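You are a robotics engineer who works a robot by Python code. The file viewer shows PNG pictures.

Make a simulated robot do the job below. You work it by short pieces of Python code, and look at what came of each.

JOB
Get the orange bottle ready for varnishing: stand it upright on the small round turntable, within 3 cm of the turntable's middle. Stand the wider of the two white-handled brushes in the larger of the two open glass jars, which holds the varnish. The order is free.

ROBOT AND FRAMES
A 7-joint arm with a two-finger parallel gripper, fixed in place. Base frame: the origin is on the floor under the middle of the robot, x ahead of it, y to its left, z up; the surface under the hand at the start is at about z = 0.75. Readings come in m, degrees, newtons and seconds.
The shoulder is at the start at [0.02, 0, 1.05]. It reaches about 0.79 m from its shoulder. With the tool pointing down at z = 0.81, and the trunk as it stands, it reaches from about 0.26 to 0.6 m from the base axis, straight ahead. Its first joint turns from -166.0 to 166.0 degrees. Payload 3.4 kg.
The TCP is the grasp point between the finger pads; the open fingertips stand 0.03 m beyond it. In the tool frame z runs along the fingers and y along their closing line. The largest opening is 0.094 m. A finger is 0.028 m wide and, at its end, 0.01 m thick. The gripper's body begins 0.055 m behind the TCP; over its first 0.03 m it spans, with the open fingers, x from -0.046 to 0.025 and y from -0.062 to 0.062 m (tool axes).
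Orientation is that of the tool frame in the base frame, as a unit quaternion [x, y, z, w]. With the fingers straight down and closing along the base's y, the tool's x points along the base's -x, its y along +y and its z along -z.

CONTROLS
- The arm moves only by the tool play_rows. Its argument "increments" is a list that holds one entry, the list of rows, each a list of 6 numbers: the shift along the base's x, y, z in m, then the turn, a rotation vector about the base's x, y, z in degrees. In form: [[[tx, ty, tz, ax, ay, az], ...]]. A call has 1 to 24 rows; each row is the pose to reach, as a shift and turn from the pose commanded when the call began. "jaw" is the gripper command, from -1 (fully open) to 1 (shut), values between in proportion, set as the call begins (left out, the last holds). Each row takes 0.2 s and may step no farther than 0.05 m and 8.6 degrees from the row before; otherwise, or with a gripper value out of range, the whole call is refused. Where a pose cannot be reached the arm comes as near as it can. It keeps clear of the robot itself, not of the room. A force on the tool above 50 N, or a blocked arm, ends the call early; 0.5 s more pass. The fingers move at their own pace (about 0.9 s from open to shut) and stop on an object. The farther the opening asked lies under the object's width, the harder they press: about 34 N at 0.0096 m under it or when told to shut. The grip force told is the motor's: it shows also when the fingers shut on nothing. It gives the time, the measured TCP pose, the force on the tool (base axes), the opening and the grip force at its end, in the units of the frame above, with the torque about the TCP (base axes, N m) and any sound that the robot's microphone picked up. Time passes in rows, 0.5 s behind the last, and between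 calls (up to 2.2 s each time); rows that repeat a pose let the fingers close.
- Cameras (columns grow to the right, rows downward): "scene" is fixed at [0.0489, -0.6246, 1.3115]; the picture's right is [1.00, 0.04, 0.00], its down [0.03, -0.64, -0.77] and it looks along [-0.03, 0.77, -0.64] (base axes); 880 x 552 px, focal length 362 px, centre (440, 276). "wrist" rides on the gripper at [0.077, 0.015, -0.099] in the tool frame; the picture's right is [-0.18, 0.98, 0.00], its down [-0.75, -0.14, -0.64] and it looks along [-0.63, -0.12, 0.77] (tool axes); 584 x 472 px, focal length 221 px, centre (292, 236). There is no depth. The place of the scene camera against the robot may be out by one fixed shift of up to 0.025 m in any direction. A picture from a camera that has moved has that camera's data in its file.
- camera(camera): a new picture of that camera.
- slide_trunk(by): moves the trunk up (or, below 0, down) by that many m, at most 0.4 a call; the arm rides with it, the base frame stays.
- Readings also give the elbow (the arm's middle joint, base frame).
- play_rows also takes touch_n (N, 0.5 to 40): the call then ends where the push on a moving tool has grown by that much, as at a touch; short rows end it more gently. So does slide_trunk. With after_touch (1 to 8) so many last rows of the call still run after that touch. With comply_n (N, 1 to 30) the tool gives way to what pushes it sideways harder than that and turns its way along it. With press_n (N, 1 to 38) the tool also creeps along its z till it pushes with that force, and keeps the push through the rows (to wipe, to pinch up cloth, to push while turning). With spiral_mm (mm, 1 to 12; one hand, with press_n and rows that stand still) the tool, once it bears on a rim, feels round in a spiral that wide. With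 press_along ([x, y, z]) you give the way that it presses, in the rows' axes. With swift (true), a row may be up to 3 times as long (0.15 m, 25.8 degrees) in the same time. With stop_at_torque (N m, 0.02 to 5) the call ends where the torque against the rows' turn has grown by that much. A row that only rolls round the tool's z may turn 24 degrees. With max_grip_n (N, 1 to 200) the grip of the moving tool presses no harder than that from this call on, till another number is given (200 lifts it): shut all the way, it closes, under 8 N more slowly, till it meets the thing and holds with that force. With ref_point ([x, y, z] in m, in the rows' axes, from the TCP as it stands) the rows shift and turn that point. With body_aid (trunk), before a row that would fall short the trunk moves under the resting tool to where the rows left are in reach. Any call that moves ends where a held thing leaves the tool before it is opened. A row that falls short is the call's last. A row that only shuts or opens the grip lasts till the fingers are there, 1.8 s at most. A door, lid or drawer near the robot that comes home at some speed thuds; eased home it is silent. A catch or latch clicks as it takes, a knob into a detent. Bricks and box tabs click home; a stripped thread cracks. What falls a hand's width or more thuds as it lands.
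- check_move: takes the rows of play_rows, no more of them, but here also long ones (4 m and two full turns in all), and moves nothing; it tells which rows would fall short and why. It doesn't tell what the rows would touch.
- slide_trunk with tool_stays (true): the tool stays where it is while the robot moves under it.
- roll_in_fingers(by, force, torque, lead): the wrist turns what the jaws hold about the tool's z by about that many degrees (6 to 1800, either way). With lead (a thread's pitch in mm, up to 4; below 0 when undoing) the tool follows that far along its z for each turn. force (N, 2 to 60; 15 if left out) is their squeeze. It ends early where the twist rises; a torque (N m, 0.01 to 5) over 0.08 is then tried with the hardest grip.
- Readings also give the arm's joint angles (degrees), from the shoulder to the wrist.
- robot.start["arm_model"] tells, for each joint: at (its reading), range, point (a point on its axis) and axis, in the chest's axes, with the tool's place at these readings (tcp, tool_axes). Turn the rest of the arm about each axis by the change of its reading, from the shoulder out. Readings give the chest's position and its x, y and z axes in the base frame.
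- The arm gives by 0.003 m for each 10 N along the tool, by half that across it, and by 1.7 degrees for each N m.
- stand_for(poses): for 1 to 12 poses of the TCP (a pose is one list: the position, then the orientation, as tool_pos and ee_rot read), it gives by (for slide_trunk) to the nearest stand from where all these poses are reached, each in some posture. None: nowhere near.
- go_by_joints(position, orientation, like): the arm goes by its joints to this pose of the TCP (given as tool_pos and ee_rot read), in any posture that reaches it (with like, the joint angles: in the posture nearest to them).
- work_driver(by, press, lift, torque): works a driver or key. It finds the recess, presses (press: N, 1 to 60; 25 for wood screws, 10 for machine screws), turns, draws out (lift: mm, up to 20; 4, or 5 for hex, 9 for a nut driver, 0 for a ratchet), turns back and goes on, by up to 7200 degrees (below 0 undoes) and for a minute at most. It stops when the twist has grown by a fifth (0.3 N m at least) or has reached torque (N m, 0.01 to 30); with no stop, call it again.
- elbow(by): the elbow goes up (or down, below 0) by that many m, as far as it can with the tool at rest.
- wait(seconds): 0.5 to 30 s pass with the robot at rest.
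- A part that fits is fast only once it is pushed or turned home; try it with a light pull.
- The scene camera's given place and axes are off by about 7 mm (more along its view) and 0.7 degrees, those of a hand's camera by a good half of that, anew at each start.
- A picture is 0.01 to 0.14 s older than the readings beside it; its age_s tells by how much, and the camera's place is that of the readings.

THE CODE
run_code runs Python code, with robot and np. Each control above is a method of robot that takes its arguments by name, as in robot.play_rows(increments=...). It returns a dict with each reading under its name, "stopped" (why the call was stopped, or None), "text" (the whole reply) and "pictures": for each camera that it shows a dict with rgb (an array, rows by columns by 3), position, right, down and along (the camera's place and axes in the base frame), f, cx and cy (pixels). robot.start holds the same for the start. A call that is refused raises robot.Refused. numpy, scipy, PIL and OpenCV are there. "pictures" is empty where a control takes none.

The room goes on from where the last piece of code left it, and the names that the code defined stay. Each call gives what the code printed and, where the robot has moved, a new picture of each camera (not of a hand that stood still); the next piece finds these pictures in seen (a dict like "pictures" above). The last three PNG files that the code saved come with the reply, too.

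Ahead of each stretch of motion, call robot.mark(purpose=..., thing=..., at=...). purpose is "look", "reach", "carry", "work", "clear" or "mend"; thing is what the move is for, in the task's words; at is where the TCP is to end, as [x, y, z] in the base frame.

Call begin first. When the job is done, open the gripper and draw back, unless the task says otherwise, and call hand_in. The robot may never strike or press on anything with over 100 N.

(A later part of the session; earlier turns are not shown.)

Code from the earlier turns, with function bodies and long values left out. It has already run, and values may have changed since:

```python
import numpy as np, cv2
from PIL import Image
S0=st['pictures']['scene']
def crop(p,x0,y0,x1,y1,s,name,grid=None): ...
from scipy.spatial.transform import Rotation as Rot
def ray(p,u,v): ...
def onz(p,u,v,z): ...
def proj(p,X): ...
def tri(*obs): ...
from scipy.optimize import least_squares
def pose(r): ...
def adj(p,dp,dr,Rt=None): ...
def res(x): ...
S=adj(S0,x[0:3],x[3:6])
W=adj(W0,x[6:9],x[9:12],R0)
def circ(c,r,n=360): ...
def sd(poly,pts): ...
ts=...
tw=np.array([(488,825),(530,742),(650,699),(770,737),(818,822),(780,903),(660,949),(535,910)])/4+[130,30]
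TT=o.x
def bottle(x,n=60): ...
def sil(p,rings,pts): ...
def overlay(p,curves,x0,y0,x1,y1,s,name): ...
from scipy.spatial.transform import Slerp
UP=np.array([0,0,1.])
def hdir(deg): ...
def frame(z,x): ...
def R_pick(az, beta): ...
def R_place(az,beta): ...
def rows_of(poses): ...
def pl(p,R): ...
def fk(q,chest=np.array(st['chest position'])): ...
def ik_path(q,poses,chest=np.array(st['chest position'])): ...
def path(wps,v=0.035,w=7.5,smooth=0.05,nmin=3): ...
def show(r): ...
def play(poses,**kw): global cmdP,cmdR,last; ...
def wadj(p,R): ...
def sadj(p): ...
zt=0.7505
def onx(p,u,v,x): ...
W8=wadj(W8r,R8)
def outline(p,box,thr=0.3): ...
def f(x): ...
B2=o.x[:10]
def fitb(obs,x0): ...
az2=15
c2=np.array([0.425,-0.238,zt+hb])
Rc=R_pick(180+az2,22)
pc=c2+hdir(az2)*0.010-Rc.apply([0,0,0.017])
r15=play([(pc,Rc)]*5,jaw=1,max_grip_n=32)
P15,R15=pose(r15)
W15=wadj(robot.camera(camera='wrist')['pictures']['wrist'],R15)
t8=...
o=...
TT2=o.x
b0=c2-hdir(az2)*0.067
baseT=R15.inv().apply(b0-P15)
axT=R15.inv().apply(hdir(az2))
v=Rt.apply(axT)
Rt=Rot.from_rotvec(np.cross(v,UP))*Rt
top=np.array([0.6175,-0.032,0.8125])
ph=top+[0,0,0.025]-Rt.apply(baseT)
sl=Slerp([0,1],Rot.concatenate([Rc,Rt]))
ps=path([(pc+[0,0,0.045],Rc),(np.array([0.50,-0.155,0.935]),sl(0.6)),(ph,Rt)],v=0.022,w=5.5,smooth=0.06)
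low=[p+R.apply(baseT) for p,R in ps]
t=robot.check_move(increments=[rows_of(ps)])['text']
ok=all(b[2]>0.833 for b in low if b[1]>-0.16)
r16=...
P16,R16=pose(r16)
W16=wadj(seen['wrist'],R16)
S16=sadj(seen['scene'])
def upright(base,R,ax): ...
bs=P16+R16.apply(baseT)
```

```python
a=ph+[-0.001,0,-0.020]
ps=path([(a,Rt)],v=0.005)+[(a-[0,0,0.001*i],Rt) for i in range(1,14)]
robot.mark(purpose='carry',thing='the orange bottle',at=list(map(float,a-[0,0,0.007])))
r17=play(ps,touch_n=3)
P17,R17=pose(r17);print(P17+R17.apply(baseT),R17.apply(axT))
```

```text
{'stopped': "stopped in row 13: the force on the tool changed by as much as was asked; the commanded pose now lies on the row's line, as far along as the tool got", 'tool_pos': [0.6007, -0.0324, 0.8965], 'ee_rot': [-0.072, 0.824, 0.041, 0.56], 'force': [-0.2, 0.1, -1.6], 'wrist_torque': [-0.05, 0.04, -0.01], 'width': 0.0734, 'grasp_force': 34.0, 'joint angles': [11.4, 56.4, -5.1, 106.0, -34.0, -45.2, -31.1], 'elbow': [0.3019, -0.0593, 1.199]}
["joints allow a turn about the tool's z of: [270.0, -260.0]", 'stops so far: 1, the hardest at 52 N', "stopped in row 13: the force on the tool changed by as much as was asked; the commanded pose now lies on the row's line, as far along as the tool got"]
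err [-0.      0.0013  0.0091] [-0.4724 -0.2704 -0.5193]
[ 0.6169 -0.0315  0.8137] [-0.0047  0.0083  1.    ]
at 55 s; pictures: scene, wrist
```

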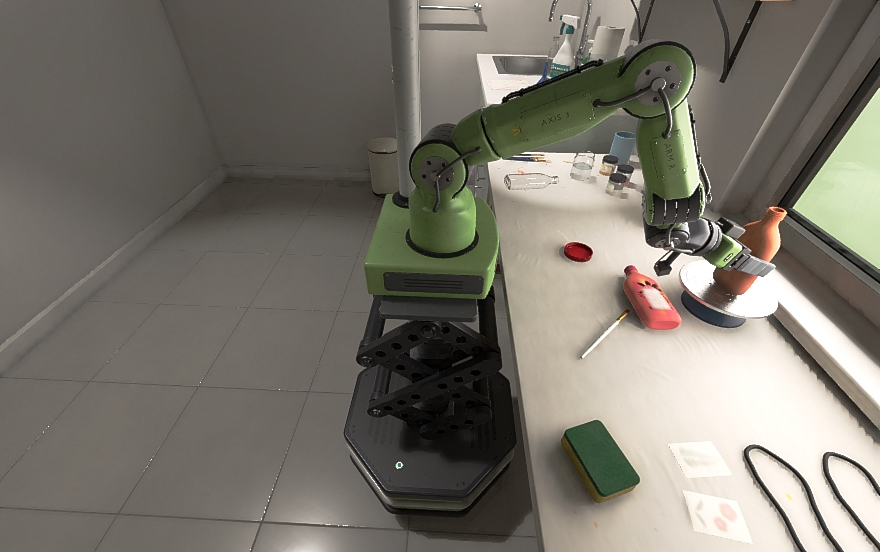

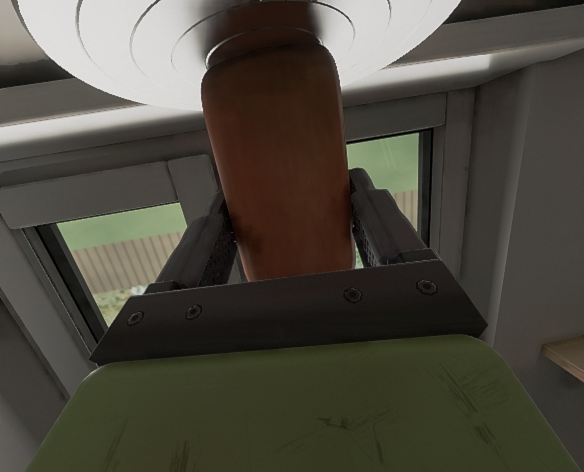

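```python
cmdP=np.r_[a[:2],0.8965];cmdR=Rt
r18=play([(cmdP-[0,0,0.001],Rt)]*3)
crop(robot.camera(camera='wrist')['pictures']['wrist'],150,0,400,130,4,'a.png')
```

```text
{'stopped': None, 'tool_pos': [0.6008, -0.0328, 0.8963], 'ee_rot': [-0.069, 0.824, 0.042, 0.561], 'force': [0.3, 0.5, 2.6], 'wrist_torque': [0.13, 0.01, 0.01], 'width': 0.0734, 'grasp_force': 33.5, 'joint angles': [11.6, 56.7, -5.1, 105.8, -34.6, -45.4, -31.4], 'elbow': [0.3024, -0.0627, 1.1984]}
['mean force: [-0.04, 0.54, 1.76]', "joints allow a turn about the tool's z of: [270.0, -260.0]", 'stops so far: 1, the hardest at 52 N']
err [0.0001 0.0009 0.0008] [-0.1773 -0.3402 -0.7441]
at 56 s; pictures: scene, wrist, a.png
```

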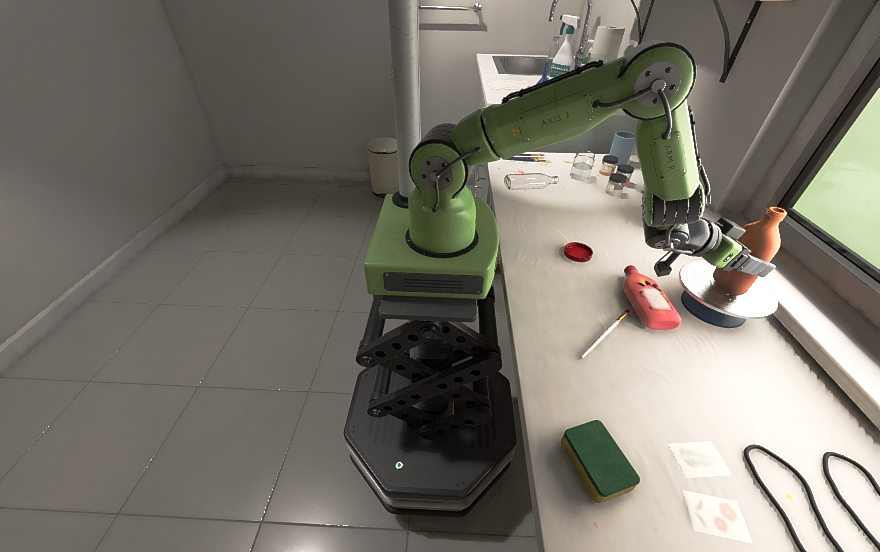

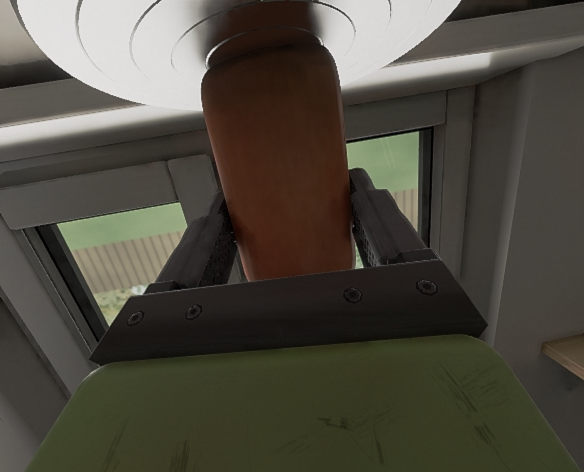

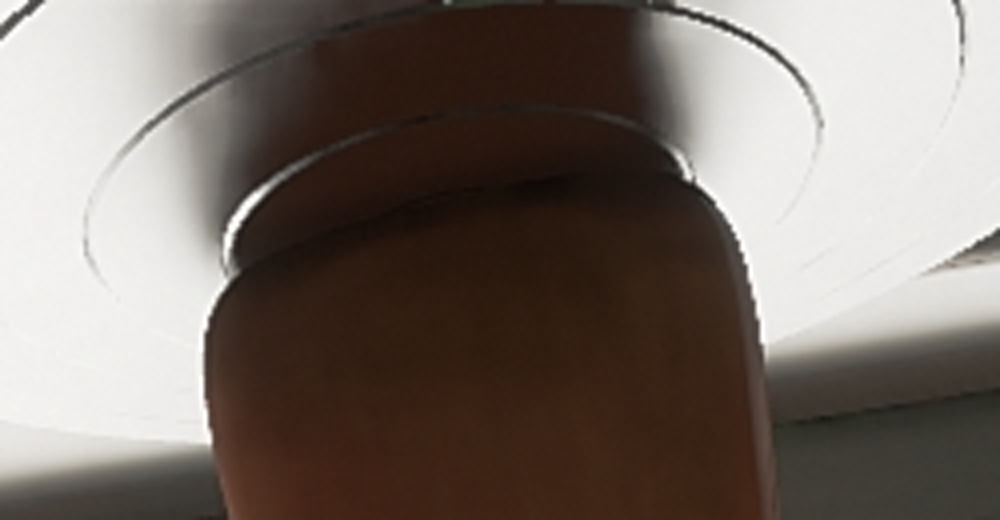

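```python
back=cmdP+Rt.apply([0,0,-0.13])+[0,0,0.02]
ps=[(cmdP.copy(),Rt)]*4+path([(cmdP+Rt.apply([0,0,-0.06]),Rt),(back,Rt)],v=0.018)
t=robot.check_move(increments=[rows_of(ps)])['text'];print(t)
if t.startswith('every row'):
    robot.mark(purpose='clear',thing='the orange bottle',at=list(map(float,back)))
    r19=play(ps,jaw=-1)
```

```text
every row is in reach
{'stopped': None, 'tool_pos': [0.4827, -0.0553, 0.9633], 'ee_rot': [-0.07, 0.825, 0.042, 0.56], 'force': [0.2, 0.4, -1.2], 'wrist_torque': [0.0, 0.0, -0.02], 'width': 0.0936, 'grasp_force': 0.1, 'joint angles': [26.4, 42.3, -4.9, 137.3, -60.5, -46.0, -65.4], 'elbow': [0.2365, -0.1084, 1.265]}
["joints allow a turn about the tool's z of: [240.0, -100.0]", 'stops so far: 1, the hardest at 52 N']
err [ 0.0008 -0.0008 -0.0006] [-0.255  -0.187  -0.6524]
at 61 s; pictures: scene, wrist
```

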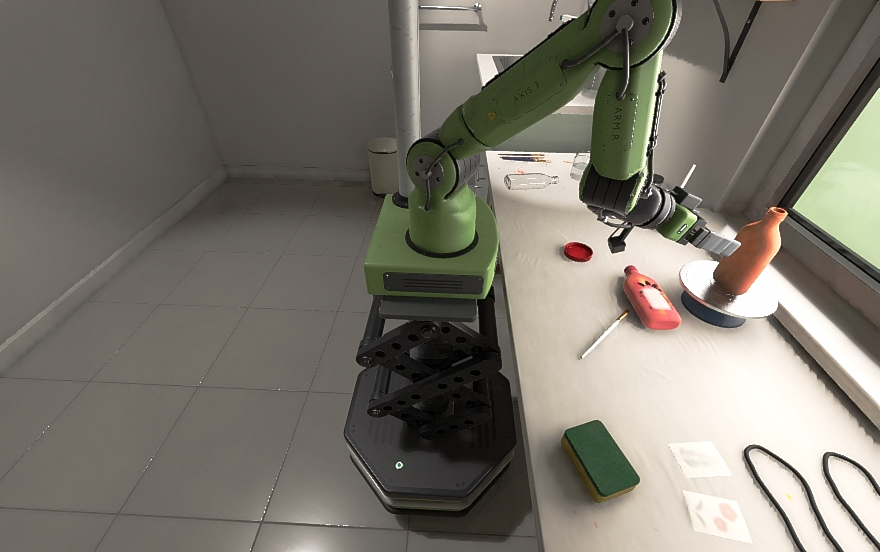

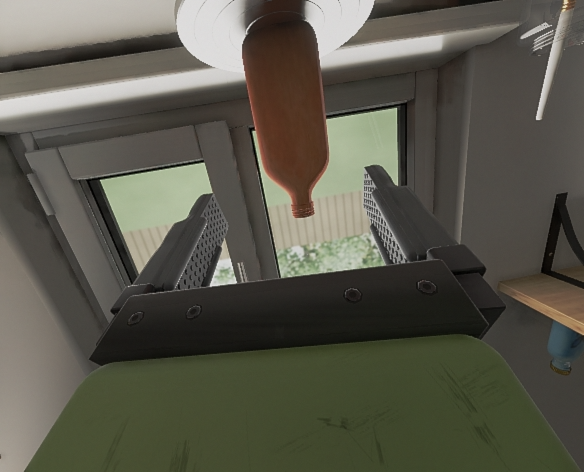

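```python
P19,R19=pose(r19);Wf=wadj(robot.camera(camera='wrist')['pictures']['wrist'],R19);Sf=sadj(robot.camera(camera='scene')['pictures']['scene'])
m=tri((Sf,777.5,211),(Wf,303.5,215));print('mouth',m,'off',np.linalg.norm(m[0][:2]-TT2[:2]))
print('brush end',tri((Sf,694,165.5),(Wf,539,120)))
overlay(Sf,[circ(TT2[:3],TT2[3]),circ(TT2[:3],0.03)],600,150,810,340,5,'a.png')
Image.fromarray(np.concatenate([S0['rgb'][130:,480:],Sf['rgb'][130:,480:]],1)).resize((1600,844)).save('b.png')
```

```text
mouth (array([ 0.6141, -0.0315,  0.9862]), [array([0.1, 0.5]), array([0.6, 0.5])]) off 0.0037903183099093807
brush end (array([0.6666, 0.3145, 0.9252]), [array([0.4, 0.2]), array([1.1, 0. ])])
at 61 s; pictures: a.png, b.png
```

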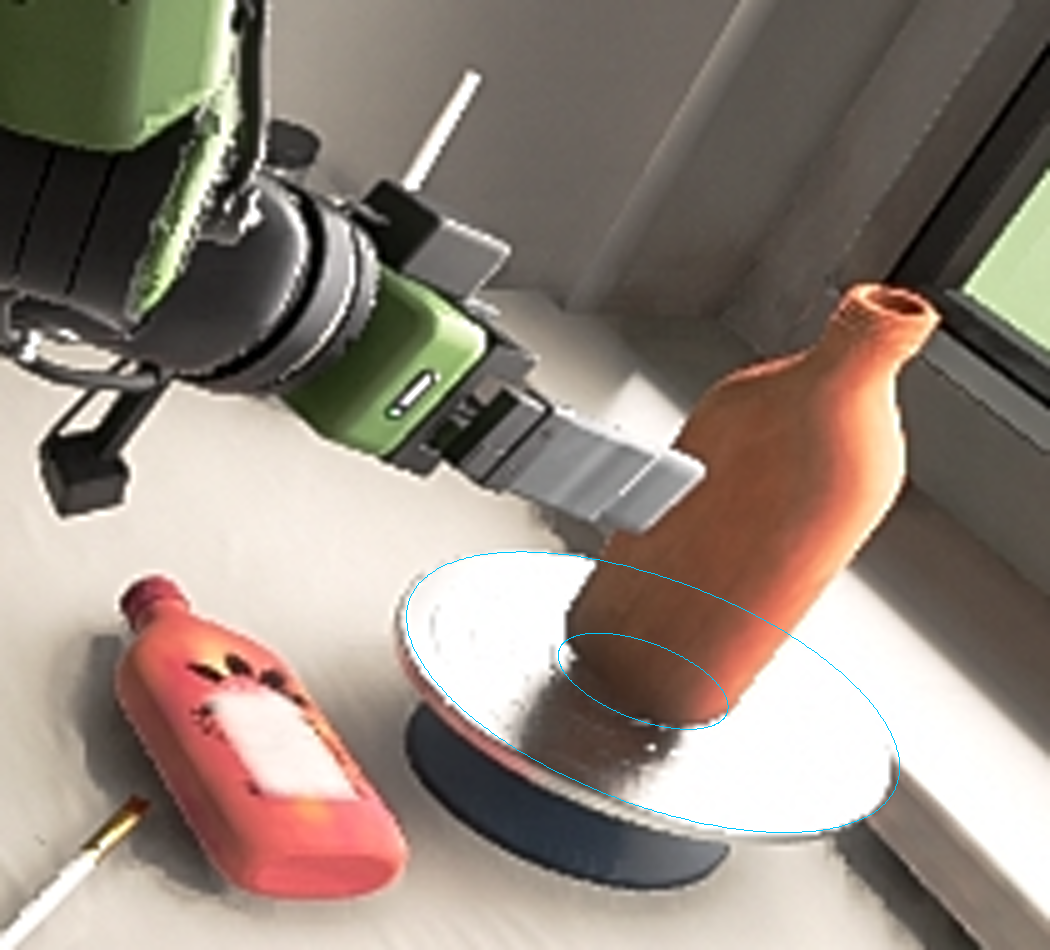

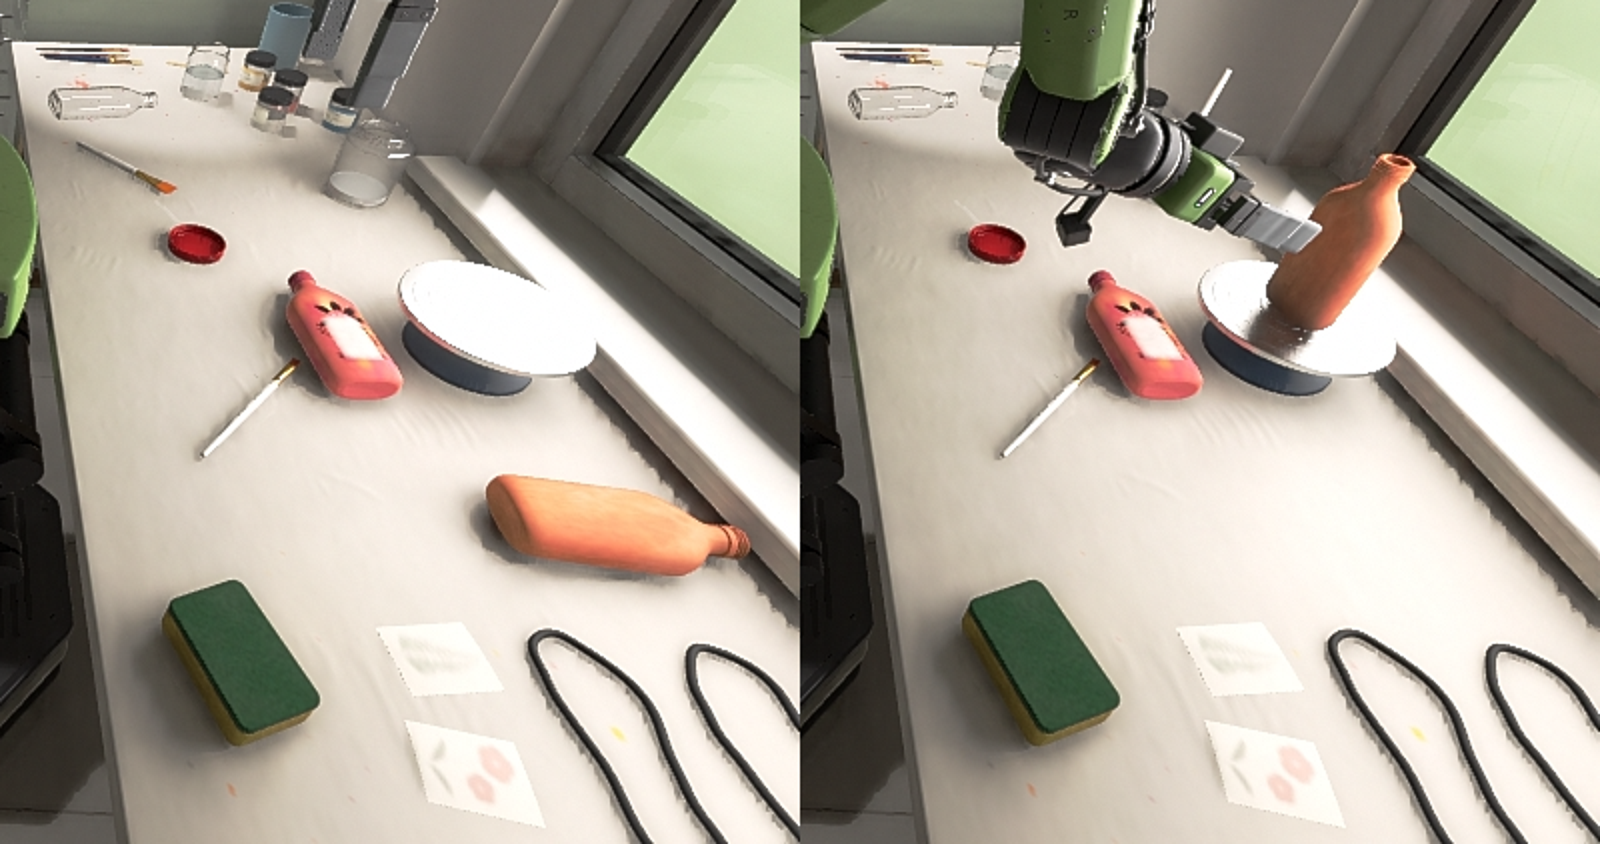

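Request:
hand_in()

```text
Handed in.
```

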